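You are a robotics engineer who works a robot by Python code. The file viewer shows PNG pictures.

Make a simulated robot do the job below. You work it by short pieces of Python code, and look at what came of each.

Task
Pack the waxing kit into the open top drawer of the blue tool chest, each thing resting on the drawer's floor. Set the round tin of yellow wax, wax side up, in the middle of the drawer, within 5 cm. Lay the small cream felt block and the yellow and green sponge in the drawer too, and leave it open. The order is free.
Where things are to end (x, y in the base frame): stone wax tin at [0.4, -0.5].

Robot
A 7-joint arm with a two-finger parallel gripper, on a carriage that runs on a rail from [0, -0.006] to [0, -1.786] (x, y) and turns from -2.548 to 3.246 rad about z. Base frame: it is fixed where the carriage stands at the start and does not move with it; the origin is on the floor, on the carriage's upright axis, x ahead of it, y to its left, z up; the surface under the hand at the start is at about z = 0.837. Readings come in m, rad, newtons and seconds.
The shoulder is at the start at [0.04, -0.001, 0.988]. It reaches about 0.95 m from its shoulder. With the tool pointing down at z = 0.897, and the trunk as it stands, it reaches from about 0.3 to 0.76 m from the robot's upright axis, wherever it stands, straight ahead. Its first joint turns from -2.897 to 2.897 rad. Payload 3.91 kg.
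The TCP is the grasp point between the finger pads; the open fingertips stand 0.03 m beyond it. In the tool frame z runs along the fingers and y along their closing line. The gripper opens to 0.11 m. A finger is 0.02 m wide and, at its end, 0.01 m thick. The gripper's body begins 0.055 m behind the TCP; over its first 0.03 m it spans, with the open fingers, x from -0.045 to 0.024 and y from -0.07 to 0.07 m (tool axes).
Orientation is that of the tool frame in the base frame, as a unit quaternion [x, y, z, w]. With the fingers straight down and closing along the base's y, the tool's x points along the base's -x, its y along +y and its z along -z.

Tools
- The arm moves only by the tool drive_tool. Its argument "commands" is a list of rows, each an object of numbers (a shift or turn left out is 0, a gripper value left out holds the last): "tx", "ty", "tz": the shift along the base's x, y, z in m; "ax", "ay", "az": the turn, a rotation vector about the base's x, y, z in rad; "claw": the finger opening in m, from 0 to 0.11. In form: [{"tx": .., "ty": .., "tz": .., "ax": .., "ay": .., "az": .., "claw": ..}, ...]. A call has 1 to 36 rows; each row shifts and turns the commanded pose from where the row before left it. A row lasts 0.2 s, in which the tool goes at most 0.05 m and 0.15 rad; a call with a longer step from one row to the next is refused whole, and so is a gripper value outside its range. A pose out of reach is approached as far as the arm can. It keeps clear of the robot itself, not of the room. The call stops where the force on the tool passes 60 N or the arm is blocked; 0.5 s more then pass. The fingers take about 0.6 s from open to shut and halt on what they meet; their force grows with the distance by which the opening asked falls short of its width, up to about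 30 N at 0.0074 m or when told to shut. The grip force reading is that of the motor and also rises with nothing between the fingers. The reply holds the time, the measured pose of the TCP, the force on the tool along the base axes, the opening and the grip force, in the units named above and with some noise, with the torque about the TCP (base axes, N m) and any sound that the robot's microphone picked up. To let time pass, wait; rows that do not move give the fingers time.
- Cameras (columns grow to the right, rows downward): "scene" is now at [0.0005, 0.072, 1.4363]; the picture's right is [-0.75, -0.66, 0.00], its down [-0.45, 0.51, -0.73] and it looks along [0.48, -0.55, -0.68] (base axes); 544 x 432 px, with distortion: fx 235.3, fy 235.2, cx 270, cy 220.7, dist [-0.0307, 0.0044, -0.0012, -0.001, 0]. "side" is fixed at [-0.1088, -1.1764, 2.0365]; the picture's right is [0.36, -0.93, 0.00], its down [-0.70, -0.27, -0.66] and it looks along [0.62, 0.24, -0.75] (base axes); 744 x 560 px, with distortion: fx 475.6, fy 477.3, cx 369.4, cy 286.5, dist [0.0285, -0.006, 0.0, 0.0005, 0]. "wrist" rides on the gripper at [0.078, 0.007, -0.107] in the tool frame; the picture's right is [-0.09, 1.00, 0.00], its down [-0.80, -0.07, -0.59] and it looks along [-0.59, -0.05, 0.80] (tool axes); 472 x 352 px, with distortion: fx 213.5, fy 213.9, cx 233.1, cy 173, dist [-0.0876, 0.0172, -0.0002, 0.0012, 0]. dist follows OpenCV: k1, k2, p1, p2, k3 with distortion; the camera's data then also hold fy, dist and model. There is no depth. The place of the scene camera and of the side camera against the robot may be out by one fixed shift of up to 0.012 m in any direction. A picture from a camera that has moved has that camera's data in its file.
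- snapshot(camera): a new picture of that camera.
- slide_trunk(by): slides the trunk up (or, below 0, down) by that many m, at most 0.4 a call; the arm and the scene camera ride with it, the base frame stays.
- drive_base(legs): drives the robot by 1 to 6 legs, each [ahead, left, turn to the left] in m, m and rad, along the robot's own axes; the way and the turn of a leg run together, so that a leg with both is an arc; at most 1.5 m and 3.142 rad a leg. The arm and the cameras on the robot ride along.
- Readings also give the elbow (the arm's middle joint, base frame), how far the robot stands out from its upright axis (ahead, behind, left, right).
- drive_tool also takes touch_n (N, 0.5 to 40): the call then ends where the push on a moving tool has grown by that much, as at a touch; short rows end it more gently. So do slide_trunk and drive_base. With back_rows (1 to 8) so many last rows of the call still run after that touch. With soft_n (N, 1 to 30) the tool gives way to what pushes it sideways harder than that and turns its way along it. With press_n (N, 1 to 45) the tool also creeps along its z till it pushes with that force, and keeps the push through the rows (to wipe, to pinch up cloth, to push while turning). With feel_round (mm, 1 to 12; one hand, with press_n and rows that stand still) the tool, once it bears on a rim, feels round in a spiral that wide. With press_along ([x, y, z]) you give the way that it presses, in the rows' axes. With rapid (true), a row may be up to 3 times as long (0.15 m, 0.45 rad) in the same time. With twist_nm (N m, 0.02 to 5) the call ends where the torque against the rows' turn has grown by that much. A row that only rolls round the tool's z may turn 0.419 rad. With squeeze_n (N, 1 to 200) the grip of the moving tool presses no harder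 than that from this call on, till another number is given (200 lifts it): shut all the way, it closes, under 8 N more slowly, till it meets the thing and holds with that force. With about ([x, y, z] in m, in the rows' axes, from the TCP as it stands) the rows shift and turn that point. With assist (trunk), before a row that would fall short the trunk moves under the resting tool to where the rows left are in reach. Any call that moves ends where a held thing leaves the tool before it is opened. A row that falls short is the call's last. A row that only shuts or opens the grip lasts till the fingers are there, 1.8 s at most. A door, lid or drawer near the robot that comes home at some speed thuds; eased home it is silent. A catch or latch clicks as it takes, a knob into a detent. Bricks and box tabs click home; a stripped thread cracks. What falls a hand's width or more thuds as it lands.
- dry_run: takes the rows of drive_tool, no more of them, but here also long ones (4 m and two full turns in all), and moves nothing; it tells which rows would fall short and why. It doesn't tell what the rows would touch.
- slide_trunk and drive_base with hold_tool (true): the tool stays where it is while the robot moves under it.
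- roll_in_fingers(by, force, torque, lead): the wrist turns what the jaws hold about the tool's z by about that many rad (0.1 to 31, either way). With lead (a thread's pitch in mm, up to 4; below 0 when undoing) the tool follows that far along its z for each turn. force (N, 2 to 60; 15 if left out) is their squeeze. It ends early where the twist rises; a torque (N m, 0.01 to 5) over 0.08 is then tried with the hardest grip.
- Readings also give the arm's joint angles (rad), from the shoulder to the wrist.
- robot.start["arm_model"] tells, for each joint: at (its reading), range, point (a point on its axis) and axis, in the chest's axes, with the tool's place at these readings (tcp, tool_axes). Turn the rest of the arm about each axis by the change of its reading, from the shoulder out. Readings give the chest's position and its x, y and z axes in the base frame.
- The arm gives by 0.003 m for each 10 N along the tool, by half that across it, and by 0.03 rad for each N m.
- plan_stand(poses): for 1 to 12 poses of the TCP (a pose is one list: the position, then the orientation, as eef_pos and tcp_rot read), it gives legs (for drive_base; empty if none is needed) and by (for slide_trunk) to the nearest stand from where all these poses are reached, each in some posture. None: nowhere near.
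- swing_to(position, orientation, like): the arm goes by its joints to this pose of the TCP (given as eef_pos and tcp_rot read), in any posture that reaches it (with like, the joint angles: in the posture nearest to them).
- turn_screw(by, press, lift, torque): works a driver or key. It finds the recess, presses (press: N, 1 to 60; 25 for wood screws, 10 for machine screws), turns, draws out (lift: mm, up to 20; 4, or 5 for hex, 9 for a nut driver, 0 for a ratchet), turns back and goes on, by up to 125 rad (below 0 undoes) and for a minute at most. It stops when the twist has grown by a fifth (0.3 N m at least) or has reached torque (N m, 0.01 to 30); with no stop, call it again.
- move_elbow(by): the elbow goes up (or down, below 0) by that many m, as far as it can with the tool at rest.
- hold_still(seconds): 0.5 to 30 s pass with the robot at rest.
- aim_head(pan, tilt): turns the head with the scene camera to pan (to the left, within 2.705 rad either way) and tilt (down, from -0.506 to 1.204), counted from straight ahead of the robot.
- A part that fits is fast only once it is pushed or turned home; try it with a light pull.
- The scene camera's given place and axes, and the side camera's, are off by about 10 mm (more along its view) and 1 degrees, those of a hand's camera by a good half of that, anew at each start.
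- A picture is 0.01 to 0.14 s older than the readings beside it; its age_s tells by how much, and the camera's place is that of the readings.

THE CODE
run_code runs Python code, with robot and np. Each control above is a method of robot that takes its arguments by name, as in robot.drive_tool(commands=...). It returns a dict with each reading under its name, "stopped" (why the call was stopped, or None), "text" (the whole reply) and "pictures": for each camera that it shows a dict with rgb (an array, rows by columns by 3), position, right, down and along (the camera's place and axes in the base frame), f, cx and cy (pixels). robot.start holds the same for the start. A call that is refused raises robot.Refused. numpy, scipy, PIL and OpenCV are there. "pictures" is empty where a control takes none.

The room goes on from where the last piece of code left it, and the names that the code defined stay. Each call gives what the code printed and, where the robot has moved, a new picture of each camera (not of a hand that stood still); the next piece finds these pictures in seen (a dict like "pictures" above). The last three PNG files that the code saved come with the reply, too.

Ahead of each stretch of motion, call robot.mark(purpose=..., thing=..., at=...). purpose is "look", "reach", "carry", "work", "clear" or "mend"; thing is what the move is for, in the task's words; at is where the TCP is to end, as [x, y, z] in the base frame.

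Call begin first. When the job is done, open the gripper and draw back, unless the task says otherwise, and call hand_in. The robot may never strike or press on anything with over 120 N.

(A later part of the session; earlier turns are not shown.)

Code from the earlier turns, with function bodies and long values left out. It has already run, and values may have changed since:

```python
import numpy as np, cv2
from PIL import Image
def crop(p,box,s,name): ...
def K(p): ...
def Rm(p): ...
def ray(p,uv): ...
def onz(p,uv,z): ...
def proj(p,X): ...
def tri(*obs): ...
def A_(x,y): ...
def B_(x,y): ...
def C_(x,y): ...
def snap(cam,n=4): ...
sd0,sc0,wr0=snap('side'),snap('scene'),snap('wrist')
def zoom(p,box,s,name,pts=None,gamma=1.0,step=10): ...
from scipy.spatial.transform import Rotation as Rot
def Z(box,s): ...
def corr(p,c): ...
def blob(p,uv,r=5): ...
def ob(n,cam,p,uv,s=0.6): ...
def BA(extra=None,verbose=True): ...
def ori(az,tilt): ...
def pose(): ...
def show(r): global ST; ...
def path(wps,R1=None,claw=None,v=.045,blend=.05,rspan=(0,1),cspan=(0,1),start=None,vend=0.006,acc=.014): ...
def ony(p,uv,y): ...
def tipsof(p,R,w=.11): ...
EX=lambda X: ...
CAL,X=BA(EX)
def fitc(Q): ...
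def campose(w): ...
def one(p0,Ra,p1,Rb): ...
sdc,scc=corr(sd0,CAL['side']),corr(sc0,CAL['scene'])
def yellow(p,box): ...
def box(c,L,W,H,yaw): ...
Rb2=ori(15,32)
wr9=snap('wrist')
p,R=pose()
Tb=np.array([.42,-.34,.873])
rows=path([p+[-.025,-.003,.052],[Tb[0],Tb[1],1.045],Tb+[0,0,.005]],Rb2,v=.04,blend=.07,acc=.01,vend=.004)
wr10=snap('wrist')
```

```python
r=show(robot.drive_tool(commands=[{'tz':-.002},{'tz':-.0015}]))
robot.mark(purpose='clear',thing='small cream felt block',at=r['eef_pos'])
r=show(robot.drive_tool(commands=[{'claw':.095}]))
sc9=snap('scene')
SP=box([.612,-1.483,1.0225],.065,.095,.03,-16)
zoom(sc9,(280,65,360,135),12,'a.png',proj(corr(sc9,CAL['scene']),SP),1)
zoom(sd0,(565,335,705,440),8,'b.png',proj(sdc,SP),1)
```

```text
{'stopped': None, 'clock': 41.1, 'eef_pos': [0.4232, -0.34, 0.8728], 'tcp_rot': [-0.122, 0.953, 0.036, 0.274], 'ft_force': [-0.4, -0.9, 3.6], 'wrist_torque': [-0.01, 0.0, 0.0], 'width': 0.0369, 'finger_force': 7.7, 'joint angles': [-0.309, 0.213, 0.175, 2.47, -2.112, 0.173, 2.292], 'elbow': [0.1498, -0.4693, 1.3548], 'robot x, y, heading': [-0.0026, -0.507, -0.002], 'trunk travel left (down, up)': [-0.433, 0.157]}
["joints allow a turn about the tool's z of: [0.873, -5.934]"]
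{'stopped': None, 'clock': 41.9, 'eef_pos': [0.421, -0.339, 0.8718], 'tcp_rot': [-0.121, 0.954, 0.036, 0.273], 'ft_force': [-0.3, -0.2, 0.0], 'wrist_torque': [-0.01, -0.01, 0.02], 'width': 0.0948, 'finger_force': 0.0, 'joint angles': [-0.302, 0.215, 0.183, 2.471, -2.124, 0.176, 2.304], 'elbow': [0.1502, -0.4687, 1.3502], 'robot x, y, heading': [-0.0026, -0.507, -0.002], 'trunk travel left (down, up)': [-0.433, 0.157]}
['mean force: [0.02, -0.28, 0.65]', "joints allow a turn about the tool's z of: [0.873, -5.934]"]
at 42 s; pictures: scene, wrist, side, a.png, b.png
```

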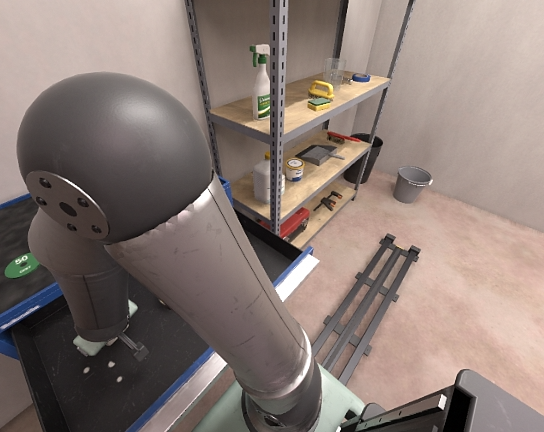

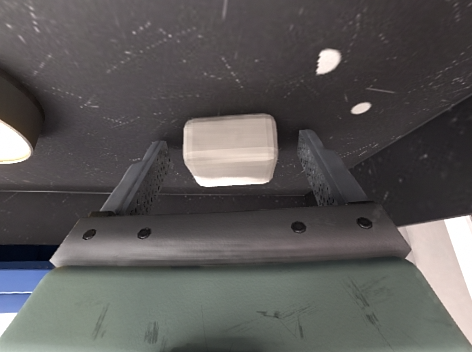

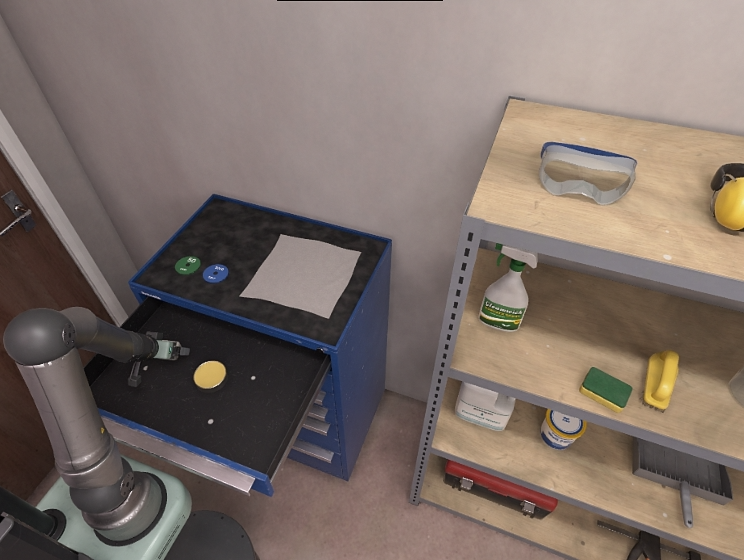

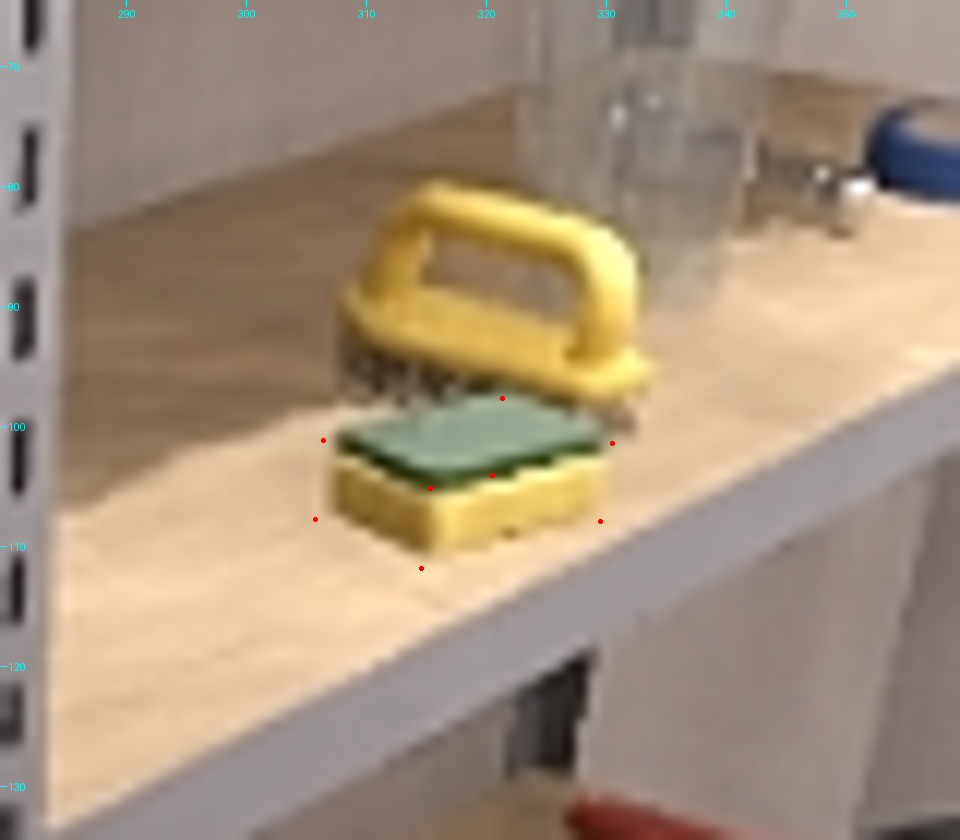

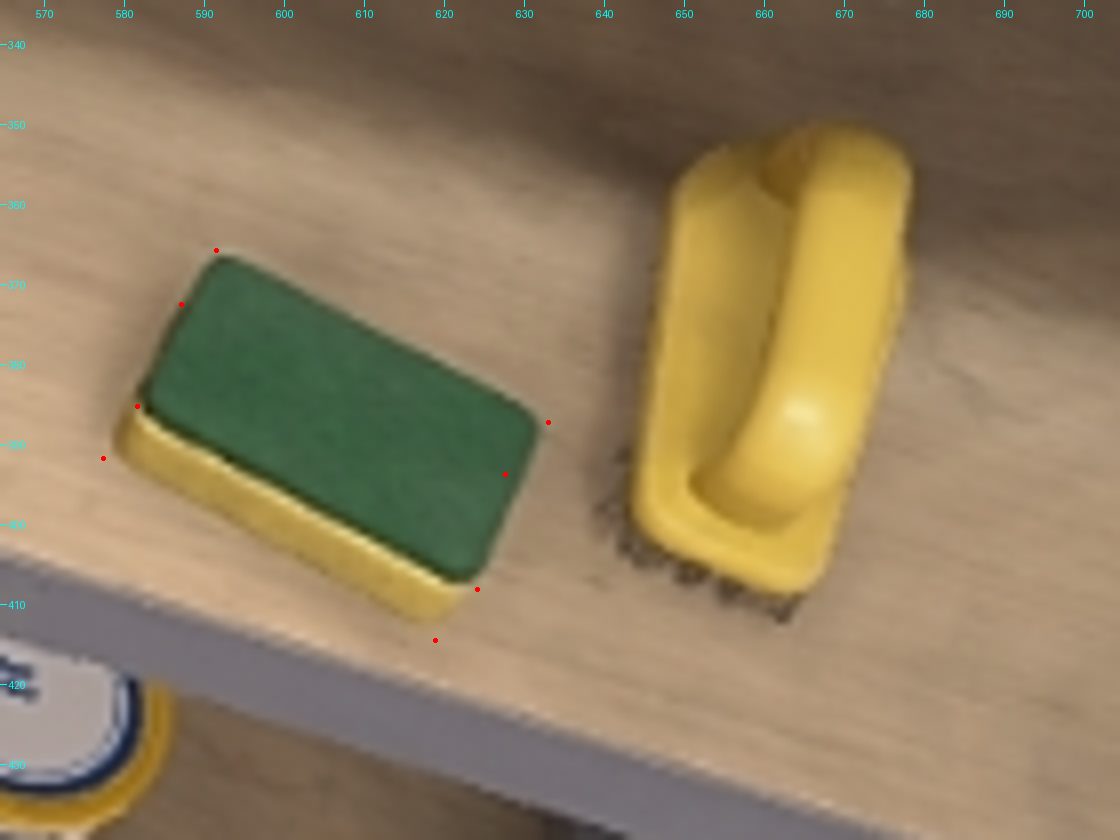

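```python
p,R=pose(); Rs=ori(-106,0)
end=np.array([.42,-.68,1.14])
rows=path([[.42,-.342,1.03],end],v=.026,blend=.1,acc=.012,vend=.012)
n=len(rows); sm=lambda t:np.clip(t,0,1)
def Rf(k): return ori(15,32*(1-sm((k-1)/11)))*Rot.from_euler('z',121*sm((k-3)/(n-3)),degrees=True)
print((Rf(n)*Rs.inv()).magnitude(),(Rf(0)*R.inv()).magnitude())
for k,row in enumerate(rows):
    a=(Rf(k+1)*Rf(k).inv()).as_rotvec(); row.update(ax=float(a[0]),ay=float(a[1]),az=float(a[2]))
    if k>4: row['claw']=.10
print(n,max(np.linalg.norm([q['ax'],q['ay'],q['az']]) for q in rows))
Gs=np.array([.612,-1.483,1.059]); off=np.array([0,.70,0]); Ts=np.array([.39,-.68,.871])
W=[end,Gs+off+[0,0,.07],Gs+off,Gs+off+[0,0,.06],np.array([.42,-1.40,1.11])+off,np.array([.42,-1.0,1.06])+off,Ts+off+[0,0,.15],Ts+off]
t=robot.dry_run(commands=rows+[one(W[i],Rs,W[i+1],Rs) for i in range(len(W)-1)])['text']; print(t)
assert 'every row' in t
robot.mark(purpose='reach',thing='yellow and green sponge',at=Gs.tolist())
r=show(robot.drive_tool(commands=rows)); print(r['stands out'])
```

```text
2.220446049250313e-16 0.009141693290849906
21 0.12782838534239263
every row is in reach
{'stopped': None, 'clock': 47.6, 'eef_pos': [0.4202, -0.6814, 1.1385], 'tcp_rot': [0.799, 0.601, 0.0, 0.001], 'ft_force': [-0.7, -0.3, -0.1], 'wrist_torque': [-0.06, 0.02, 0.02], 'width': 0.0994, 'finger_force': 0.1, 'joint angles': [0.935, 0.056, 0.534, 1.691, -0.028, 1.4, 1.456], 'elbow': [0.0855, -0.5409, 1.3646], 'robot x, y, heading': [-0.0026, -0.507, -0.002], 'trunk travel left (down, up)': [-0.433, 0.157]}
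["joints allow a turn about the tool's z of: [1.571, -5.411]"]
[0.486, 0.209, 0.713, 1.487]
at 48 s; pictures: scene, wrist, side
```

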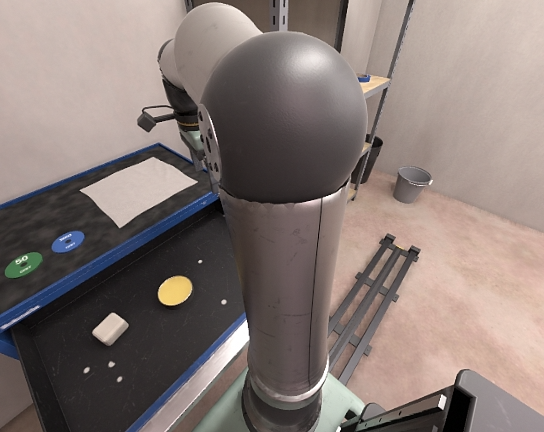

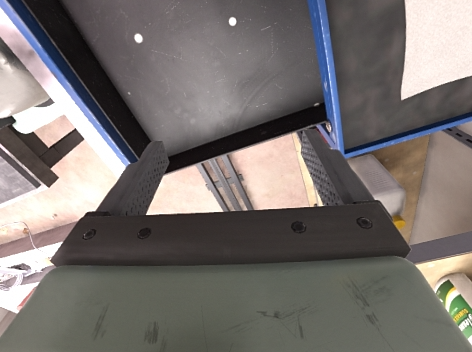

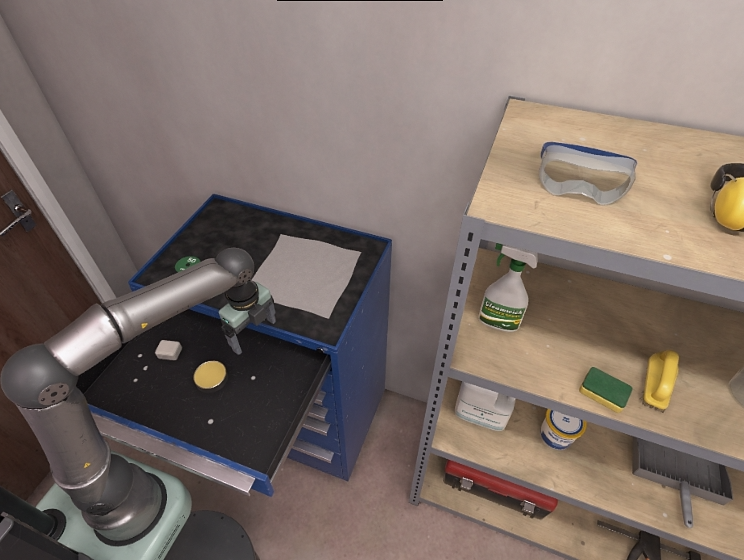

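```python
r=show(robot.drive_base(legs=[[0,-.70,0]]))
wr11,sd11,sc11=snap('wrist'),snap('side'),snap('scene')
SP=box([.612,-1.483,1.025],.065,.095,.03,-16)
pc,Rc=campose(wr11); print(pc)
zoom(wr11,(272,40,472,260),5,'a.png',proj(corr(wr11,CAL['wrist']),SP),1)
zoom(sd11,(460,330,700,540),4,'b.png',proj(sdc,SP+tipsof(pc,Rc,.0994)),.8,20)
for z in(1.47,1.49,1.51): print('upper',onz(sdc,B_(970,243),z),'lower edge',onz(sdc,B_(970,303),z-.04))
```

```text
{'stopped': None, 'clock': 51.6, 'eef_pos': [0.4194, -1.3721, 1.1371], 'tcp_rot': [0.8, 0.6, 0.0, 0.001], 'ft_force': [0.4, -0.1, 0.6], 'wrist_torque': [0.02, -0.02, 0.03], 'width': 0.0994, 'finger_force': 0.0, 'joint angles': [0.935, 0.056, 0.534, 1.693, -0.028, 1.398, 1.452], 'elbow': [0.0901, -1.2307, 1.3633], 'robot x, y, heading': [-0.0022, -1.1974, -0.008], 'trunk travel left (down, up)': [-0.433, 0.157]}
[]
[ 0.4195 -1.3741  1.137 ]
upper [ 0.5749 -1.5352  1.47  ] lower edge [ 0.5752 -1.556   1.43  ]
upper [ 0.5505 -1.522   1.49  ] lower edge [ 0.5524 -1.543   1.45  ]
upper [ 0.5261 -1.5088  1.51  ] lower edge [ 0.5296 -1.53    1.47  ]
at 52 s; pictures: scene, wrist, side, a.png, b.png
```

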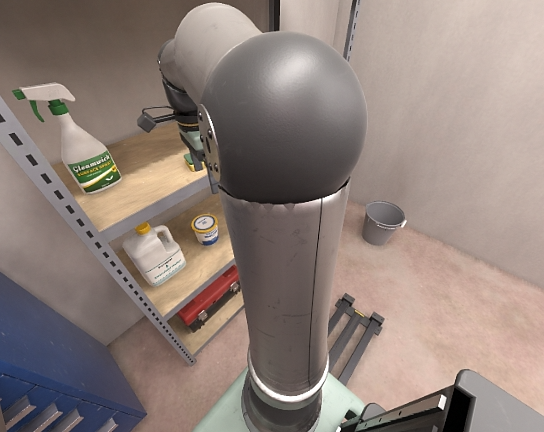

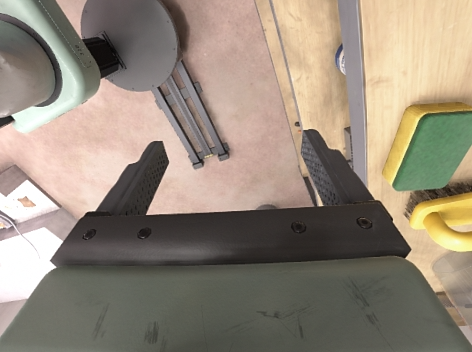

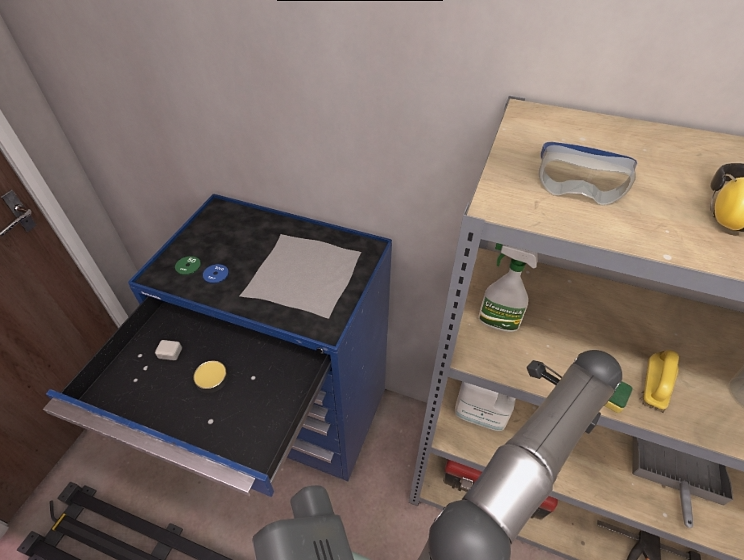

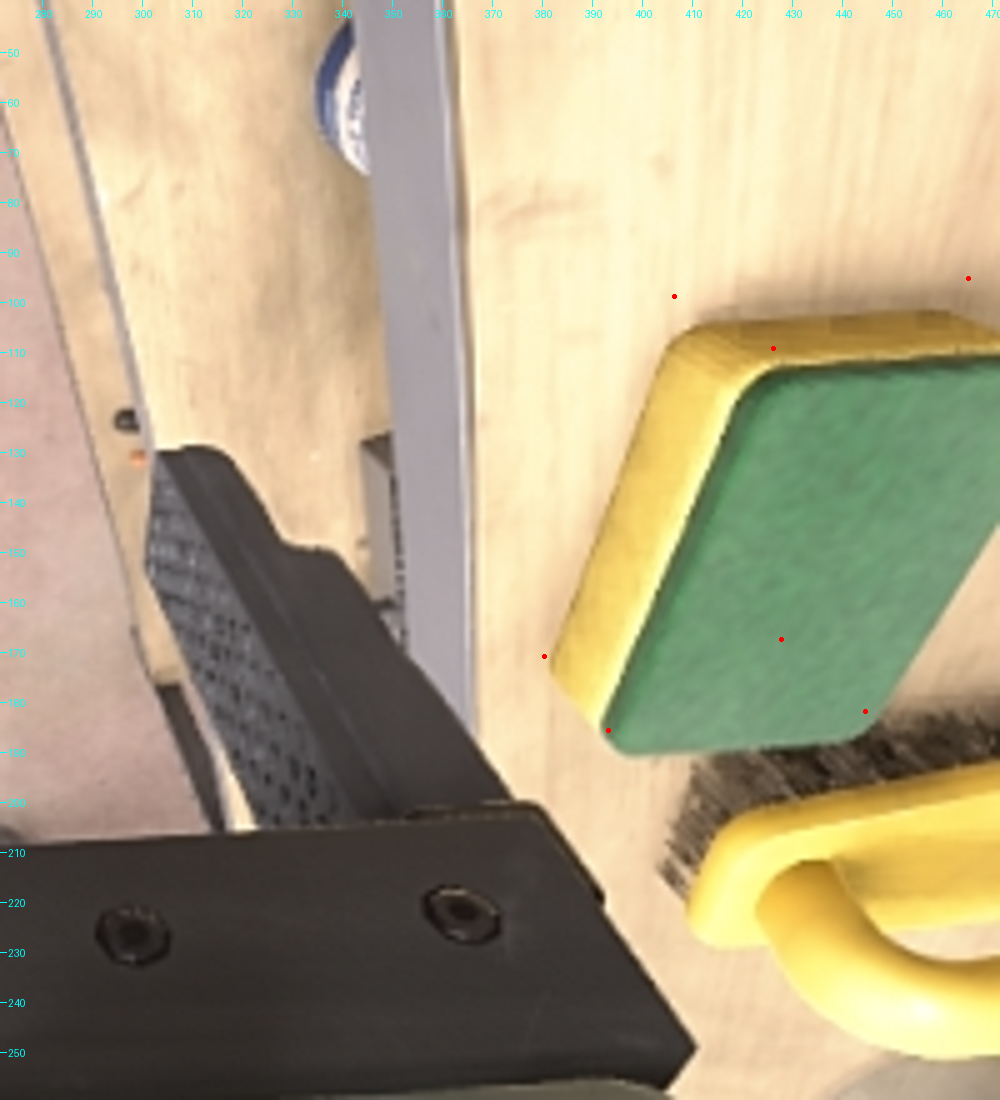

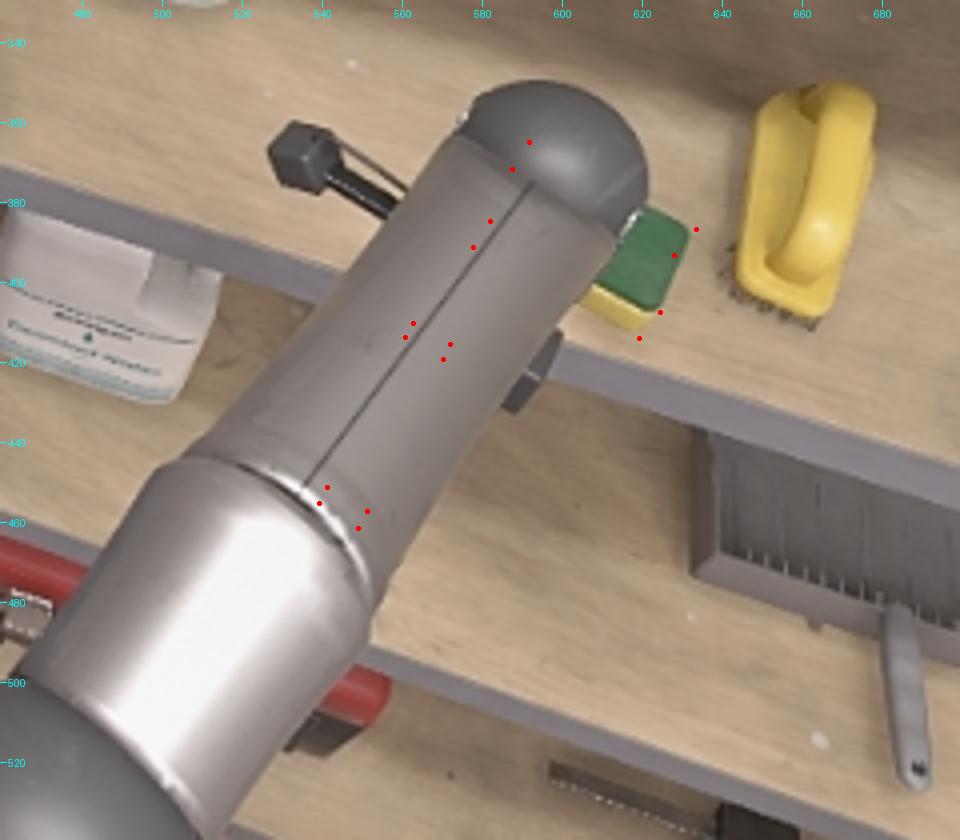

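```python
Gs=np.array([.611,-1.487,1.059])
robot.mark(purpose='reach',thing='yellow and green sponge',at=Gs.tolist())
rows=path([Gs+[0,0,.072],Gs+[0,0,.045]],Rs,v=.04,blend=.05,acc=.013,vend=.005,start=campose(wr11))
t=robot.dry_run(commands=rows+[{'tz':-.05}])['text']; print(len(rows),t); assert 'every row' in t
r=show(robot.drive_tool(commands=rows))
wr12,sd12,sc12=snap('wrist'),snap('side'),snap('scene')
SP=box([.611,-1.488,1.025],.065,.095,.03,-16); pc,Rc=campose(wr12); print(pc)
zoom(wr12,(120,40,360,240),5,'a.png',proj(corr(wr12,CAL['wrist']),SP),1)
zoom(sc12,(140,100,260,200),8,'b.png',proj(corr(sc12,CAL['scene']),SP+tipsof(pc,Rc,.0994)),.8,20)
```

```text
10 every row is in reach
{'stopped': None, 'clock': 54.0, 'eef_pos': [0.614, -1.4849, 1.1041], 'tcp_rot': [0.8, 0.6, 0.001, 0.001], 'ft_force': [0.2, 0.2, -0.2], 'wrist_torque': [-0.01, 0.05, -0.03], 'width': 0.0994, 'finger_force': 0.1, 'joint angles': [0.632, 0.763, 0.44, 0.761, -0.3, 1.66, 1.517], 'elbow': [0.2832, -1.3567, 1.2379], 'robot x, y, heading': [-0.0021, -1.1978, -0.008], 'trunk travel left (down, up)': [-0.433, 0.157]}
["joints allow a turn about the tool's z of: [1.571, -4.712]"]
[ 0.6119 -1.4855  1.104 ]
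at 54 s; pictures: scene, wrist, side, a.png, b.png
```

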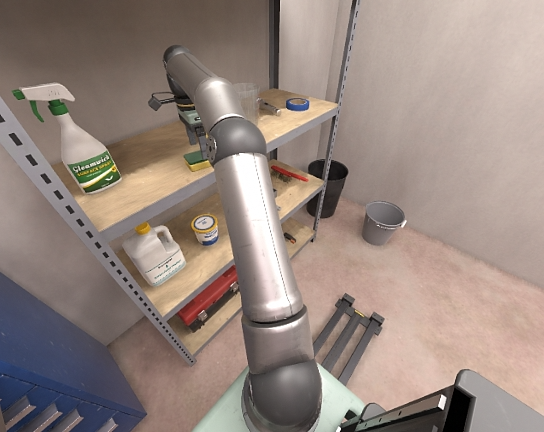

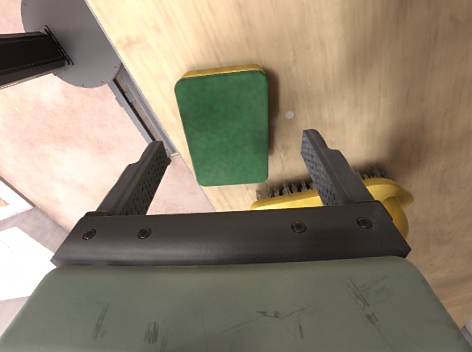

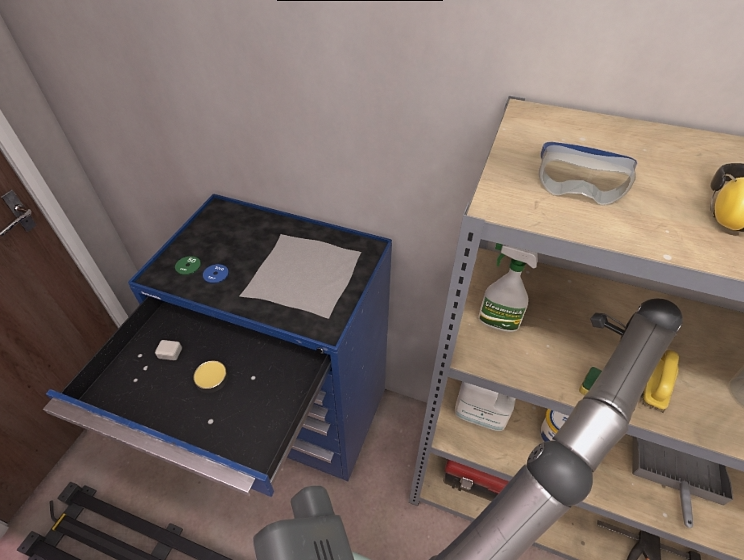

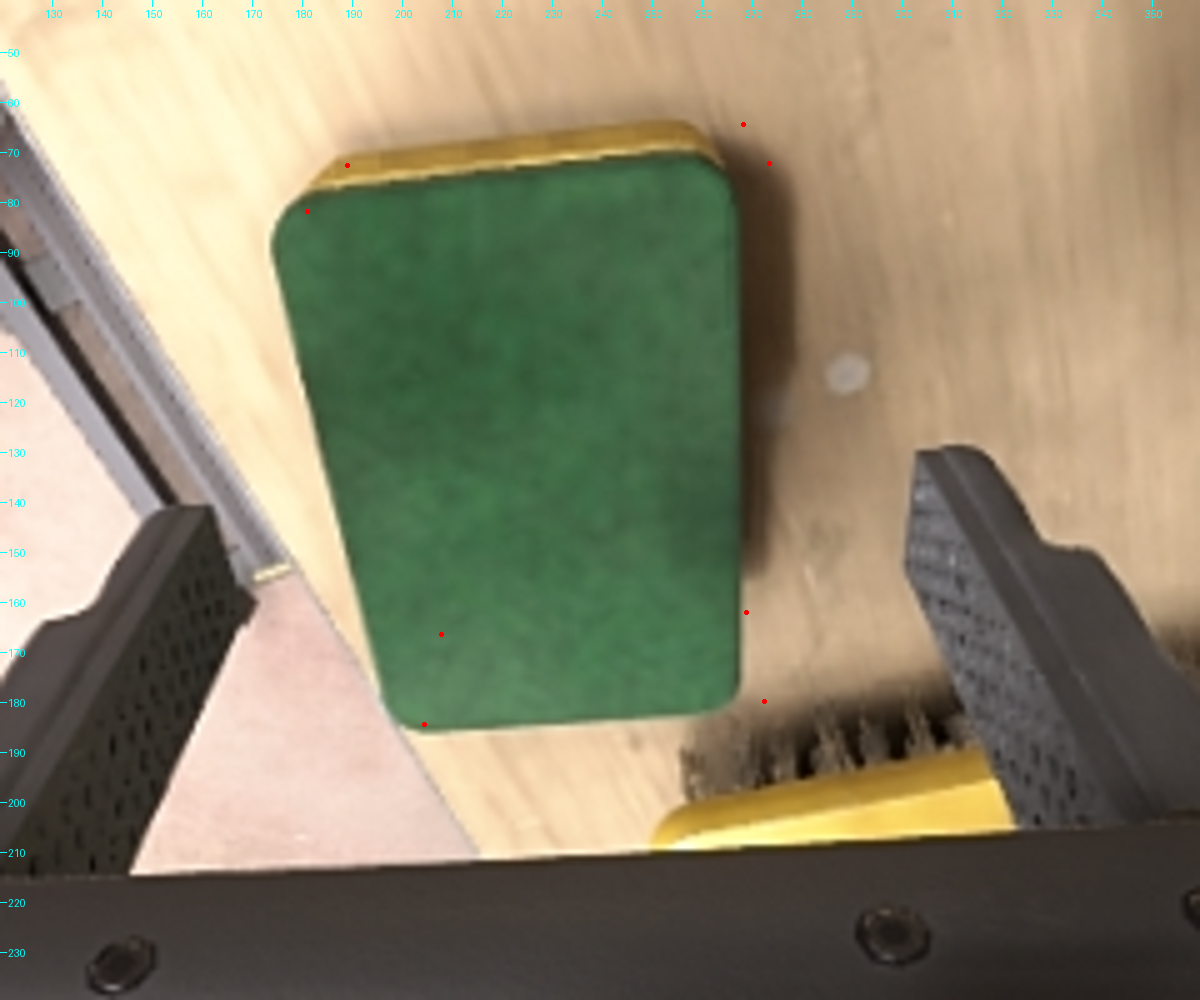

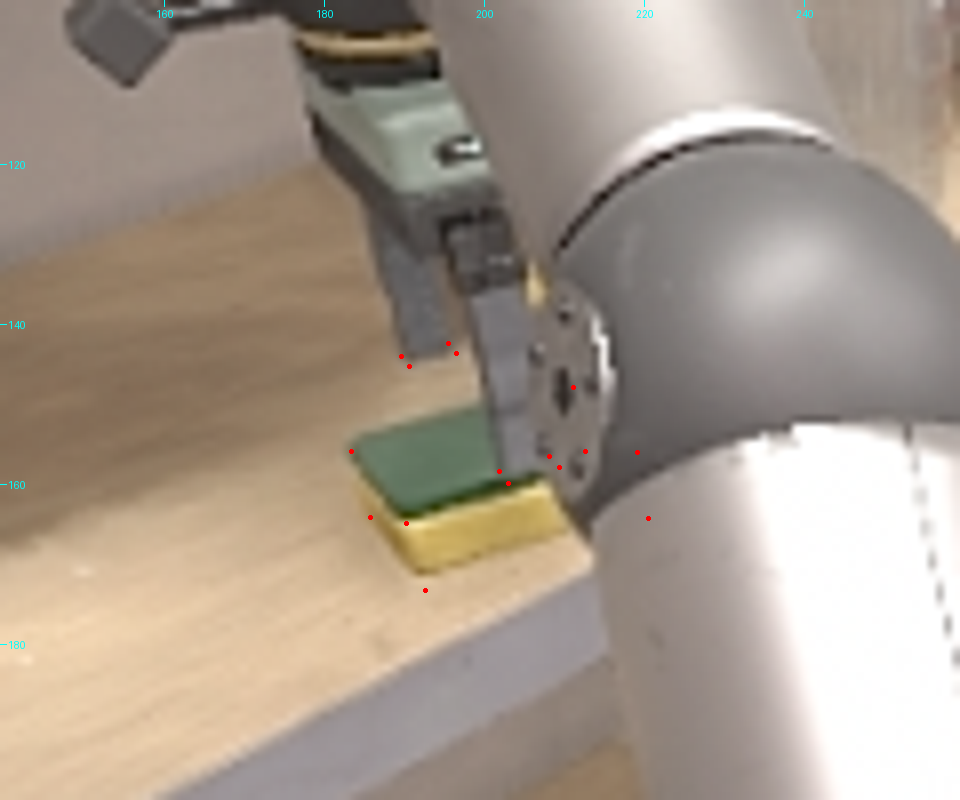

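```python
a,b=Z((272,40),5),Z((120,40),5); w11,w12=corr(wr11,CAL['wrist']),corr(wr12,CAL['wrist'])
print(tri((w11,a(588,758)),(w12,b(391,734))),tri((w11,a(866,741)),(w12,b(740,712))),tri((w11,a(751,374)),(w12,b(260,199))),tri((w11,a(677,327)),(w12,b(312,159))))
for z in(1.052,1.056,1.06):
    Q=np.array([onz(w12,b(*q),z) for q in[(391,734),(740,712),(740,152),(260,199)]]); print(z,Q.mean(0),np.linalg.norm(Q-np.roll(Q,1,0),axis=1),np.degrees(np.arctan2(*(Q[0]+Q[1]-Q[2]-Q[3])[1::-1])))
print(tri((w12,b(260,199)),(corr(sc12,CAL['scene']),Z((140,100),8)(404,512))))
```

```text
(array([ 0.5611, -1.5224,  1.0586]), [0.0004, 0.0004]) (array([ 0.6248, -1.5377,  1.0627]), [0.0006, 0.0006]) (array([ 0.5881, -1.4296,  1.0581]), [0.0008, 0.0008]) (array([ 0.5899, -1.4302,  1.033 ]), [0.0008, 0.0008])
1.052 [ 0.605  -1.4878  1.052 ] [0.1012 0.0686 0.1009 0.0687] -106.37257790656612
1.056 [ 0.606  -1.4859  1.056 ] [0.0987 0.0669 0.0983 0.067 ] -106.37257790656611
1.06 [ 0.6069 -1.4841  1.06  ] [0.0961 0.0652 0.0958 0.0652] -106.37257790656616
(array([ 0.5893, -1.43  ,  1.0621]), [0.0016, 0.0016])
at 54 s; pictures: none, as the robot has not moved
```

```python
Gs=np.array([.6065,-1.4845,1.0635])
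robot.mark(purpose='reach',thing='yellow and green sponge',at=Gs.tolist())
r=show(robot.drive_tool(commands=path([Gs],v=.018,acc=.01,vend=.004,start=campose(wr12))))
assert r['stopped'] is None and abs(r['ft_force'][2])<4
r=show(robot.drive_tool(commands=[{'claw':.045}],squeeze_n=15))
wr13=snap('wrist'); print(campose(wr13)[0]); zoom(wr13,(120,40,360,240),4,'a.png',None,1)
```

```text
{'stopped': None, 'clock': 55.2, 'eef_pos': [0.6069, -1.4853, 1.0629], 'tcp_rot': [0.8, 0.6, 0.0, 0.001], 'ft_force': [0.0, 0.7, -0.9], 'wrist_torque': [0.01, -0.02, 0.01], 'width': 0.0994, 'finger_force': 0.1, 'joint angles': [0.689, 0.733, 0.48, 0.944, -0.314, 1.524, 1.545], 'elbow': [0.2675, -1.3623, 1.2487], 'robot x, y, heading': [-0.0021, -1.1978, -0.008], 'trunk travel left (down, up)': [-0.433, 0.157]}
["joints allow a turn about the tool's z of: [1.571, -4.887]"]
{'stopped': None, 'clock': 57.9, 'eef_pos': [0.6052, -1.4859, 1.0646], 'tcp_rot': [0.798, 0.602, 0.001, 0.001], 'ft_force': [0.6, 0.0, 0.8], 'wrist_torque': [0.04, 0.0, -0.05], 'width': 0.046, 'finger_force': 6.9, 'joint angles': [0.691, 0.73, 0.482, 0.948, -0.314, 1.522, 1.538], 'elbow': [0.2643, -1.3639, 1.2478], 'robot x, y, heading': [-0.0021, -1.1978, -0.008], 'trunk travel left (down, up)': [-0.433, 0.157]}
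['mean force: [0.01, -0.09, 0.15]', "joints allow a turn about the tool's z of: [1.571, -4.887]"]
[ 0.6057 -1.4852  1.0634]
at 58 s; pictures: scene, wrist, side, a.png
```

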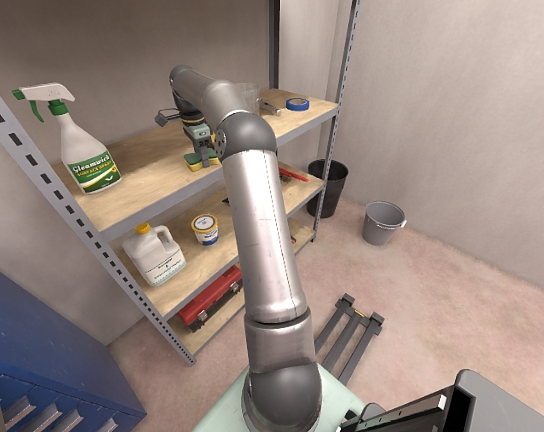

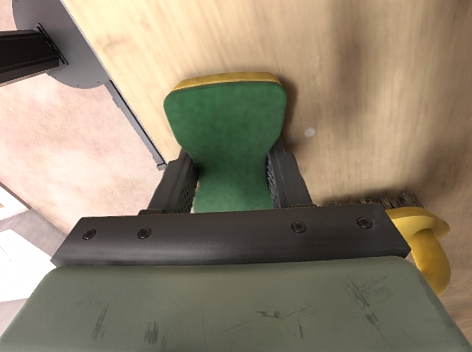

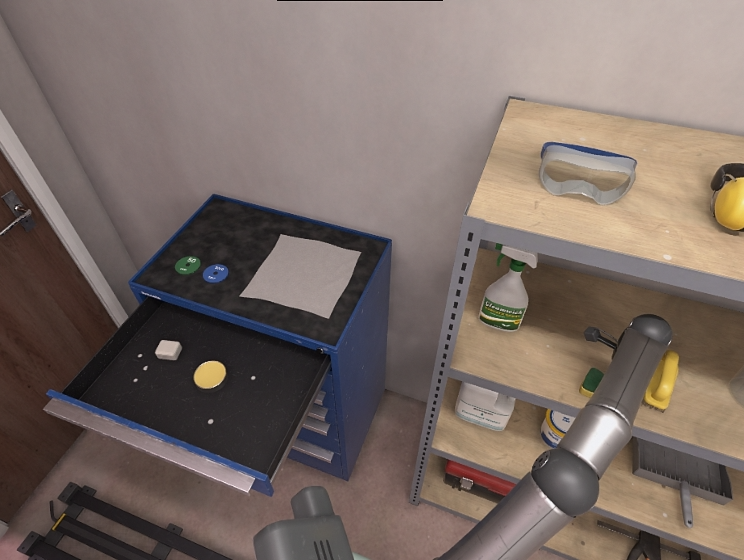

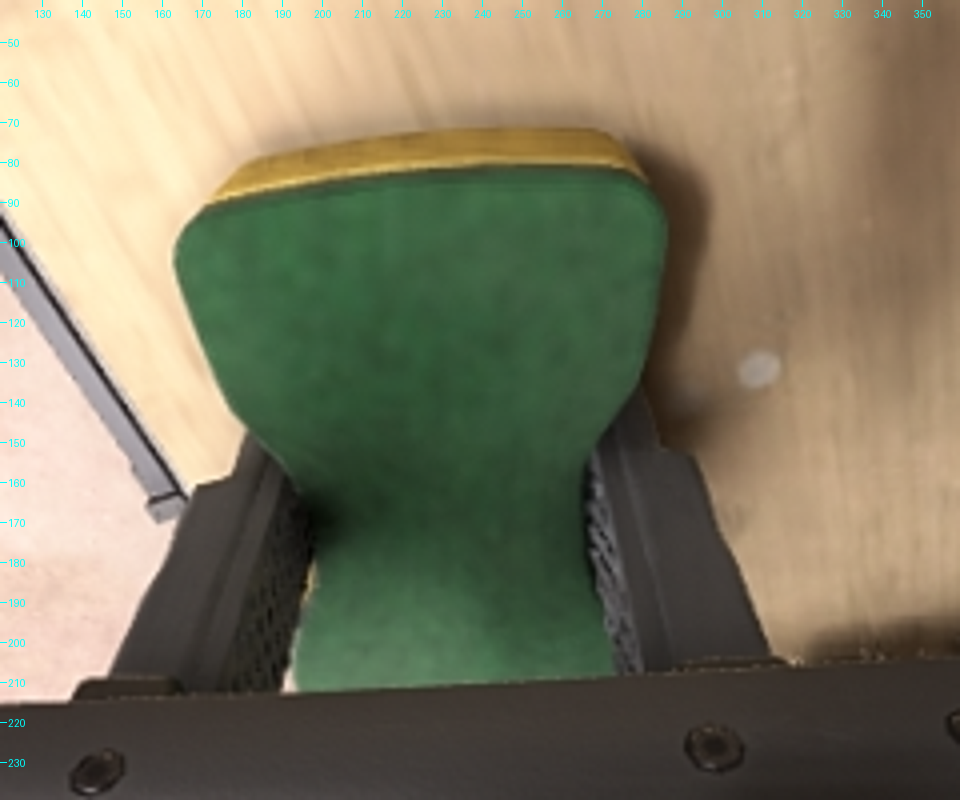

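```python
p,R=campose(wr13); Ts=np.array([.40,-.675,.8715]); Re=ori(-90,0)
rows=path([p+[-.004,0,.045],[.42,-1.37,1.10],[Ts[0],Ts[1],1.02],Ts+[0,0,.008]],Re,v=.042,blend=.09,acc=.01,vend=.004,rspan=(.15,.9),start=(p,R))
t=robot.dry_run(commands=rows+[{'tz':-.012}])['text']; print(len(rows),t); assert 'every row' in t
robot.mark(purpose='carry',thing='yellow and green sponge',at=Ts.tolist())
r=show(robot.drive_tool(commands=rows))
wr14=snap('wrist'); print(campose(wr14)[0])
```

```text
30 every row is in reach
{'stopped': None, 'clock': 64.2, 'eef_pos': [0.4005, -0.6732, 0.8798], 'tcp_rot': [0.71, 0.704, -0.002, 0.0], 'ft_force': [0.0, 0.3, -0.5], 'wrist_torque': [-0.01, 0.02, -0.01], 'width': 0.0471, 'finger_force': 6.2, 'joint angles': [-0.56, 0.951, 0.777, 1.244, -0.658, 1.204, 2.927], 'elbow': [0.3009, -1.0041, 1.1892], 'robot x, y, heading': [-0.0021, -1.1978, -0.008], 'trunk travel left (down, up)': [-0.433, 0.157]}
["joints allow a turn about the tool's z of: [0.873, -6.109]"]
[ 0.3996 -0.6728  0.8786]
at 64 s; pictures: scene, wrist, side
```

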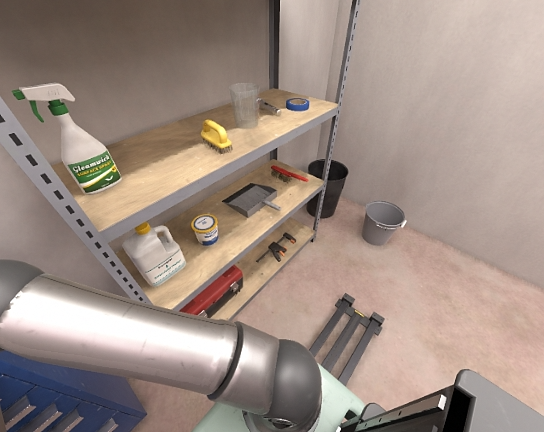

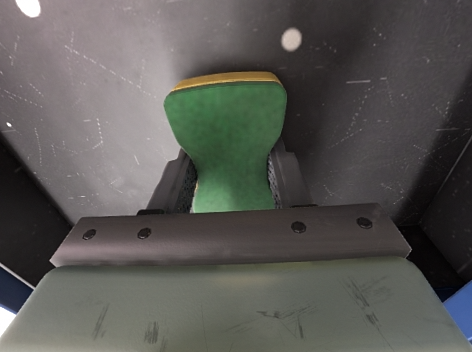

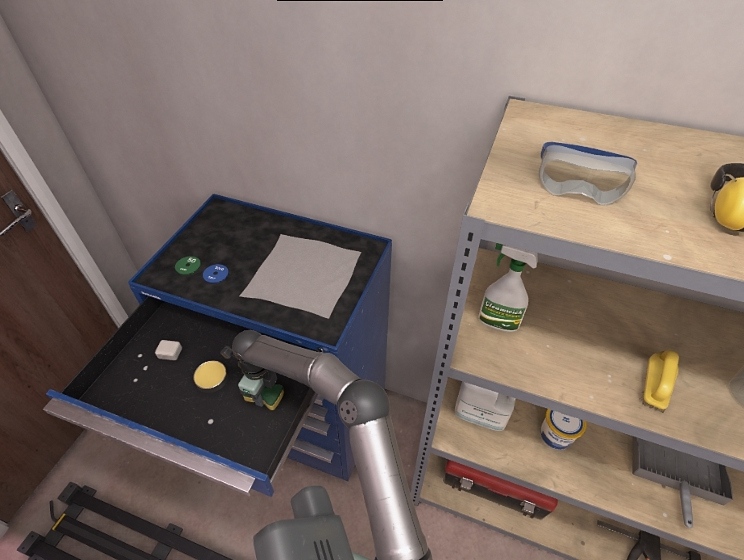

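```python
r=show(robot.drive_tool(commands=[{'tz':-.003},{'tz':-.002},{'tz':-.002},{'tz':-.0015}],touch_n=2.5))
```

```text
{'stopped': None, 'clock': 65.5, 'eef_pos': [0.3998, -0.6743, 0.8717], 'tcp_rot': [0.71, 0.705, -0.002, 0.0], 'ft_force': [-0.9, 0.8, -0.1], 'wrist_torque': [0.01, 0.0, -0.03], 'width': 0.0471, 'finger_force': 6.5, 'joint angles': [-0.583, 0.941, 0.724, 1.255, -0.62, 1.171, 2.909], 'elbow': [0.2968, -1.0007, 1.1879], 'robot x, y, heading': [-0.0021, -1.1978, -0.008], 'trunk travel left (down, up)': [-0.433, 0.157]}
["joints allow a turn about the tool's z of: [0.873, -6.109]"]
at 66 s; pictures: scene, wrist, side
```

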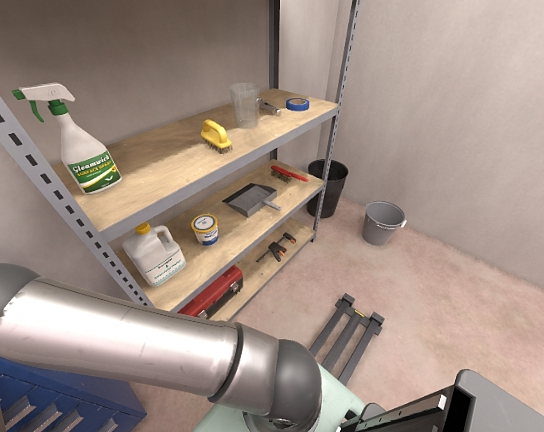

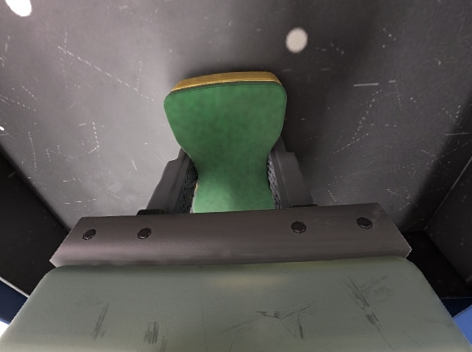

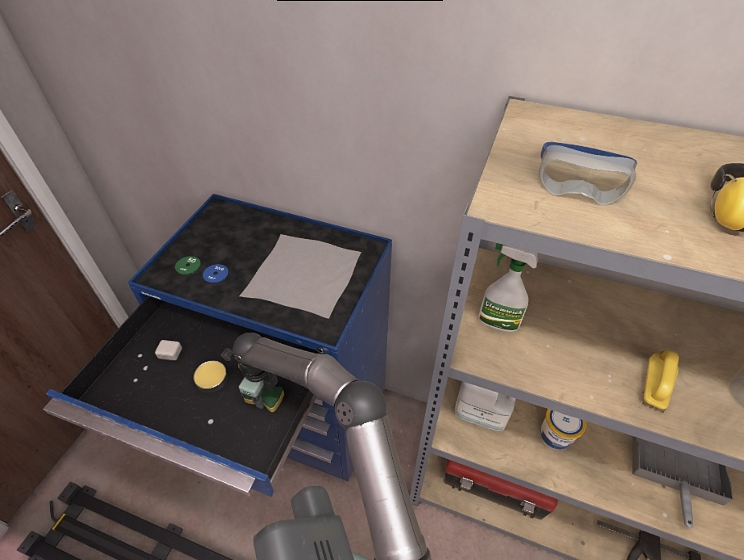

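```python
p,R=pose(); E=np.array([.37,-.76,1.10])
rows=path([p+[0,0,.13],E],v=.04,blend=.06,acc=.012,vend=.008)
t=robot.dry_run(commands=rows)['text']; print(t); assert 'every row' in t
robot.mark(purpose='clear',thing='yellow and green sponge',at=E.tolist())
r=show(robot.drive_tool(commands=[{'claw':.11}]+rows,squeeze_n=200))
sdE,wrE=snap('side'),snap('wrist')
print('tin',fitc(np.array([onz(sdc,u,.861) for u in yellow(sdE,(185,355,232,395))])))
print('drawer floor corners',onz(sdc,(79,399),.837),onz(sdc,(266,473),.837))
zoom(sdE,(30,180,410,510),3,'a.png',None,.7,20)
d=np.abs(sdE['rgb'].astype(int)-sd0['rgb']).max(2); Image.fromarray(np.clip(d*3,0,255).astype(np.uint8)).save('b.png')
```

```text
every row is in reach
{'stopped': None, 'clock': 68.5, 'eef_pos': [0.3707, -0.7614, 1.0992], 'tcp_rot': [0.707, 0.708, -0.002, 0.0], 'ft_force': [0.4, 0.3, 0.2], 'wrist_torque': [0.01, 0.03, 0.0], 'width': 0.1101, 'finger_force': 0.0, 'joint angles': [-0.375, 0.536, 0.874, 1.311, -0.403, 1.478, 2.78], 'elbow': [0.2281, -1.094, 1.3032], 'robot x, y, heading': [-0.0021, -1.1978, -0.008], 'trunk travel left (down, up)': [-0.433, 0.157]}
["joints allow a turn about the tool's z of: [0.349, -6.109]"]
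tin (array([ 0.4006, -0.4997]), np.float64(0.04221505479656258))
drawer floor corners [ 0.2199 -0.1972  0.837 ] [ 0.2193 -0.7742  0.837 ]
at 69 s; pictures: scene, wrist, side, a.png, b.png
```

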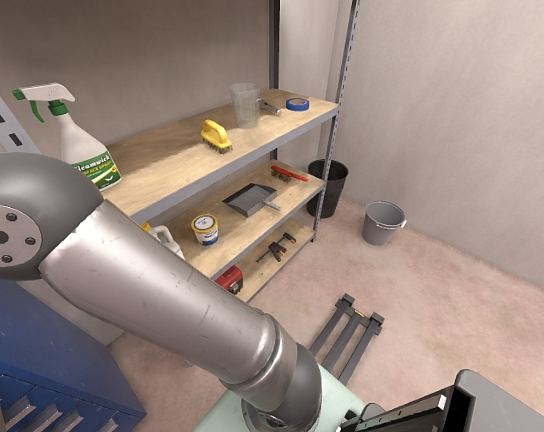

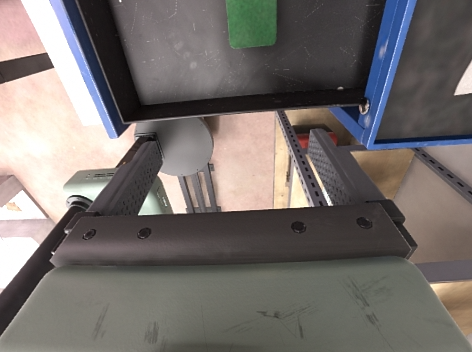

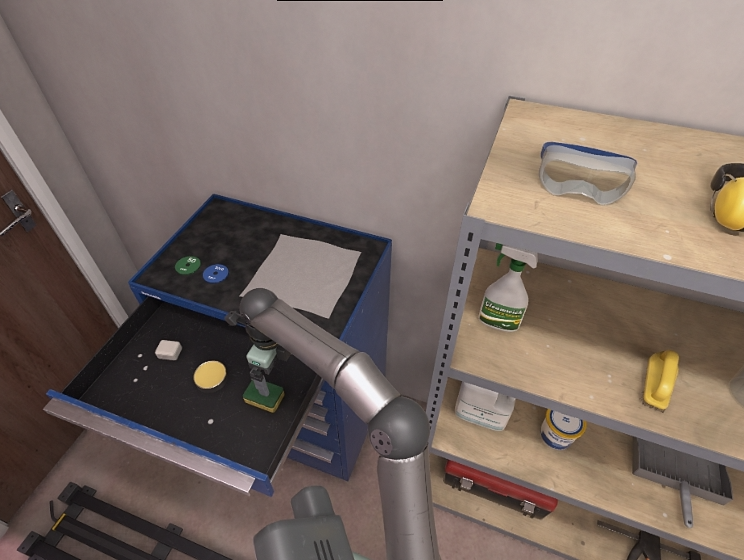

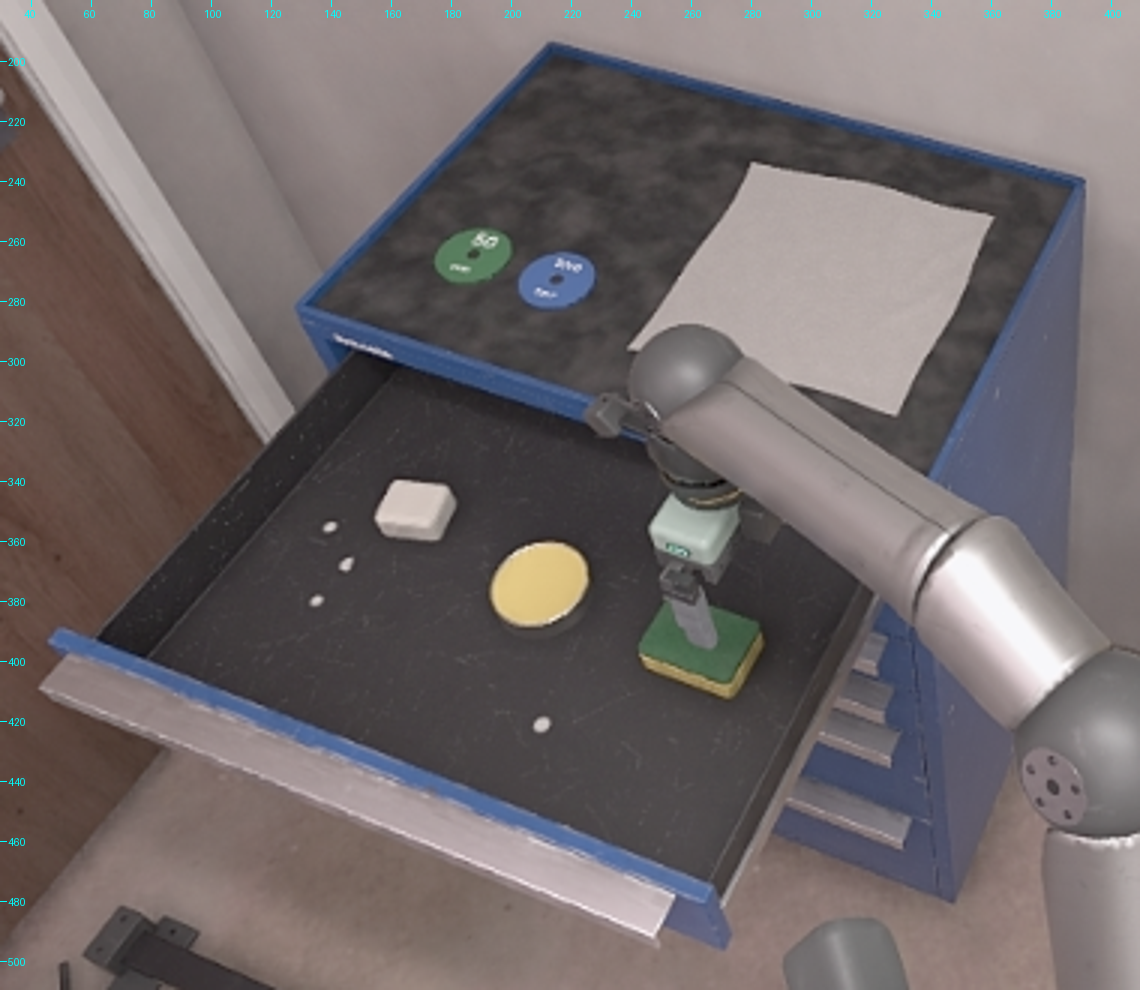

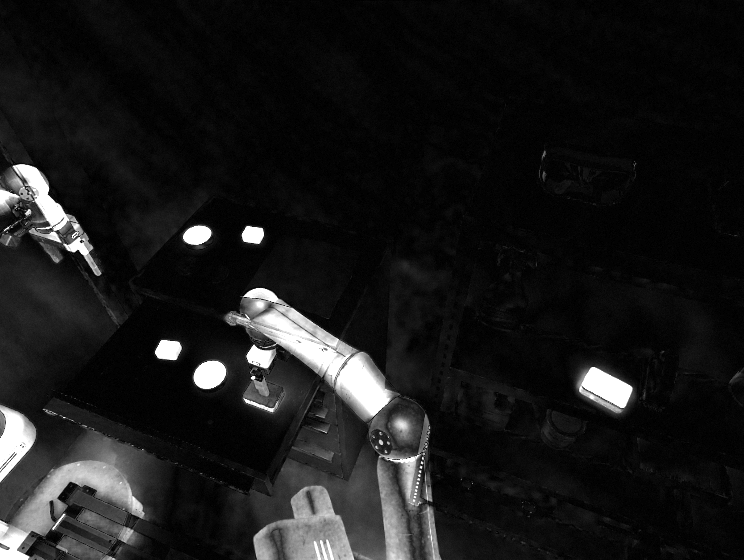

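Request:
hand_in()

```text
Handed in.
```

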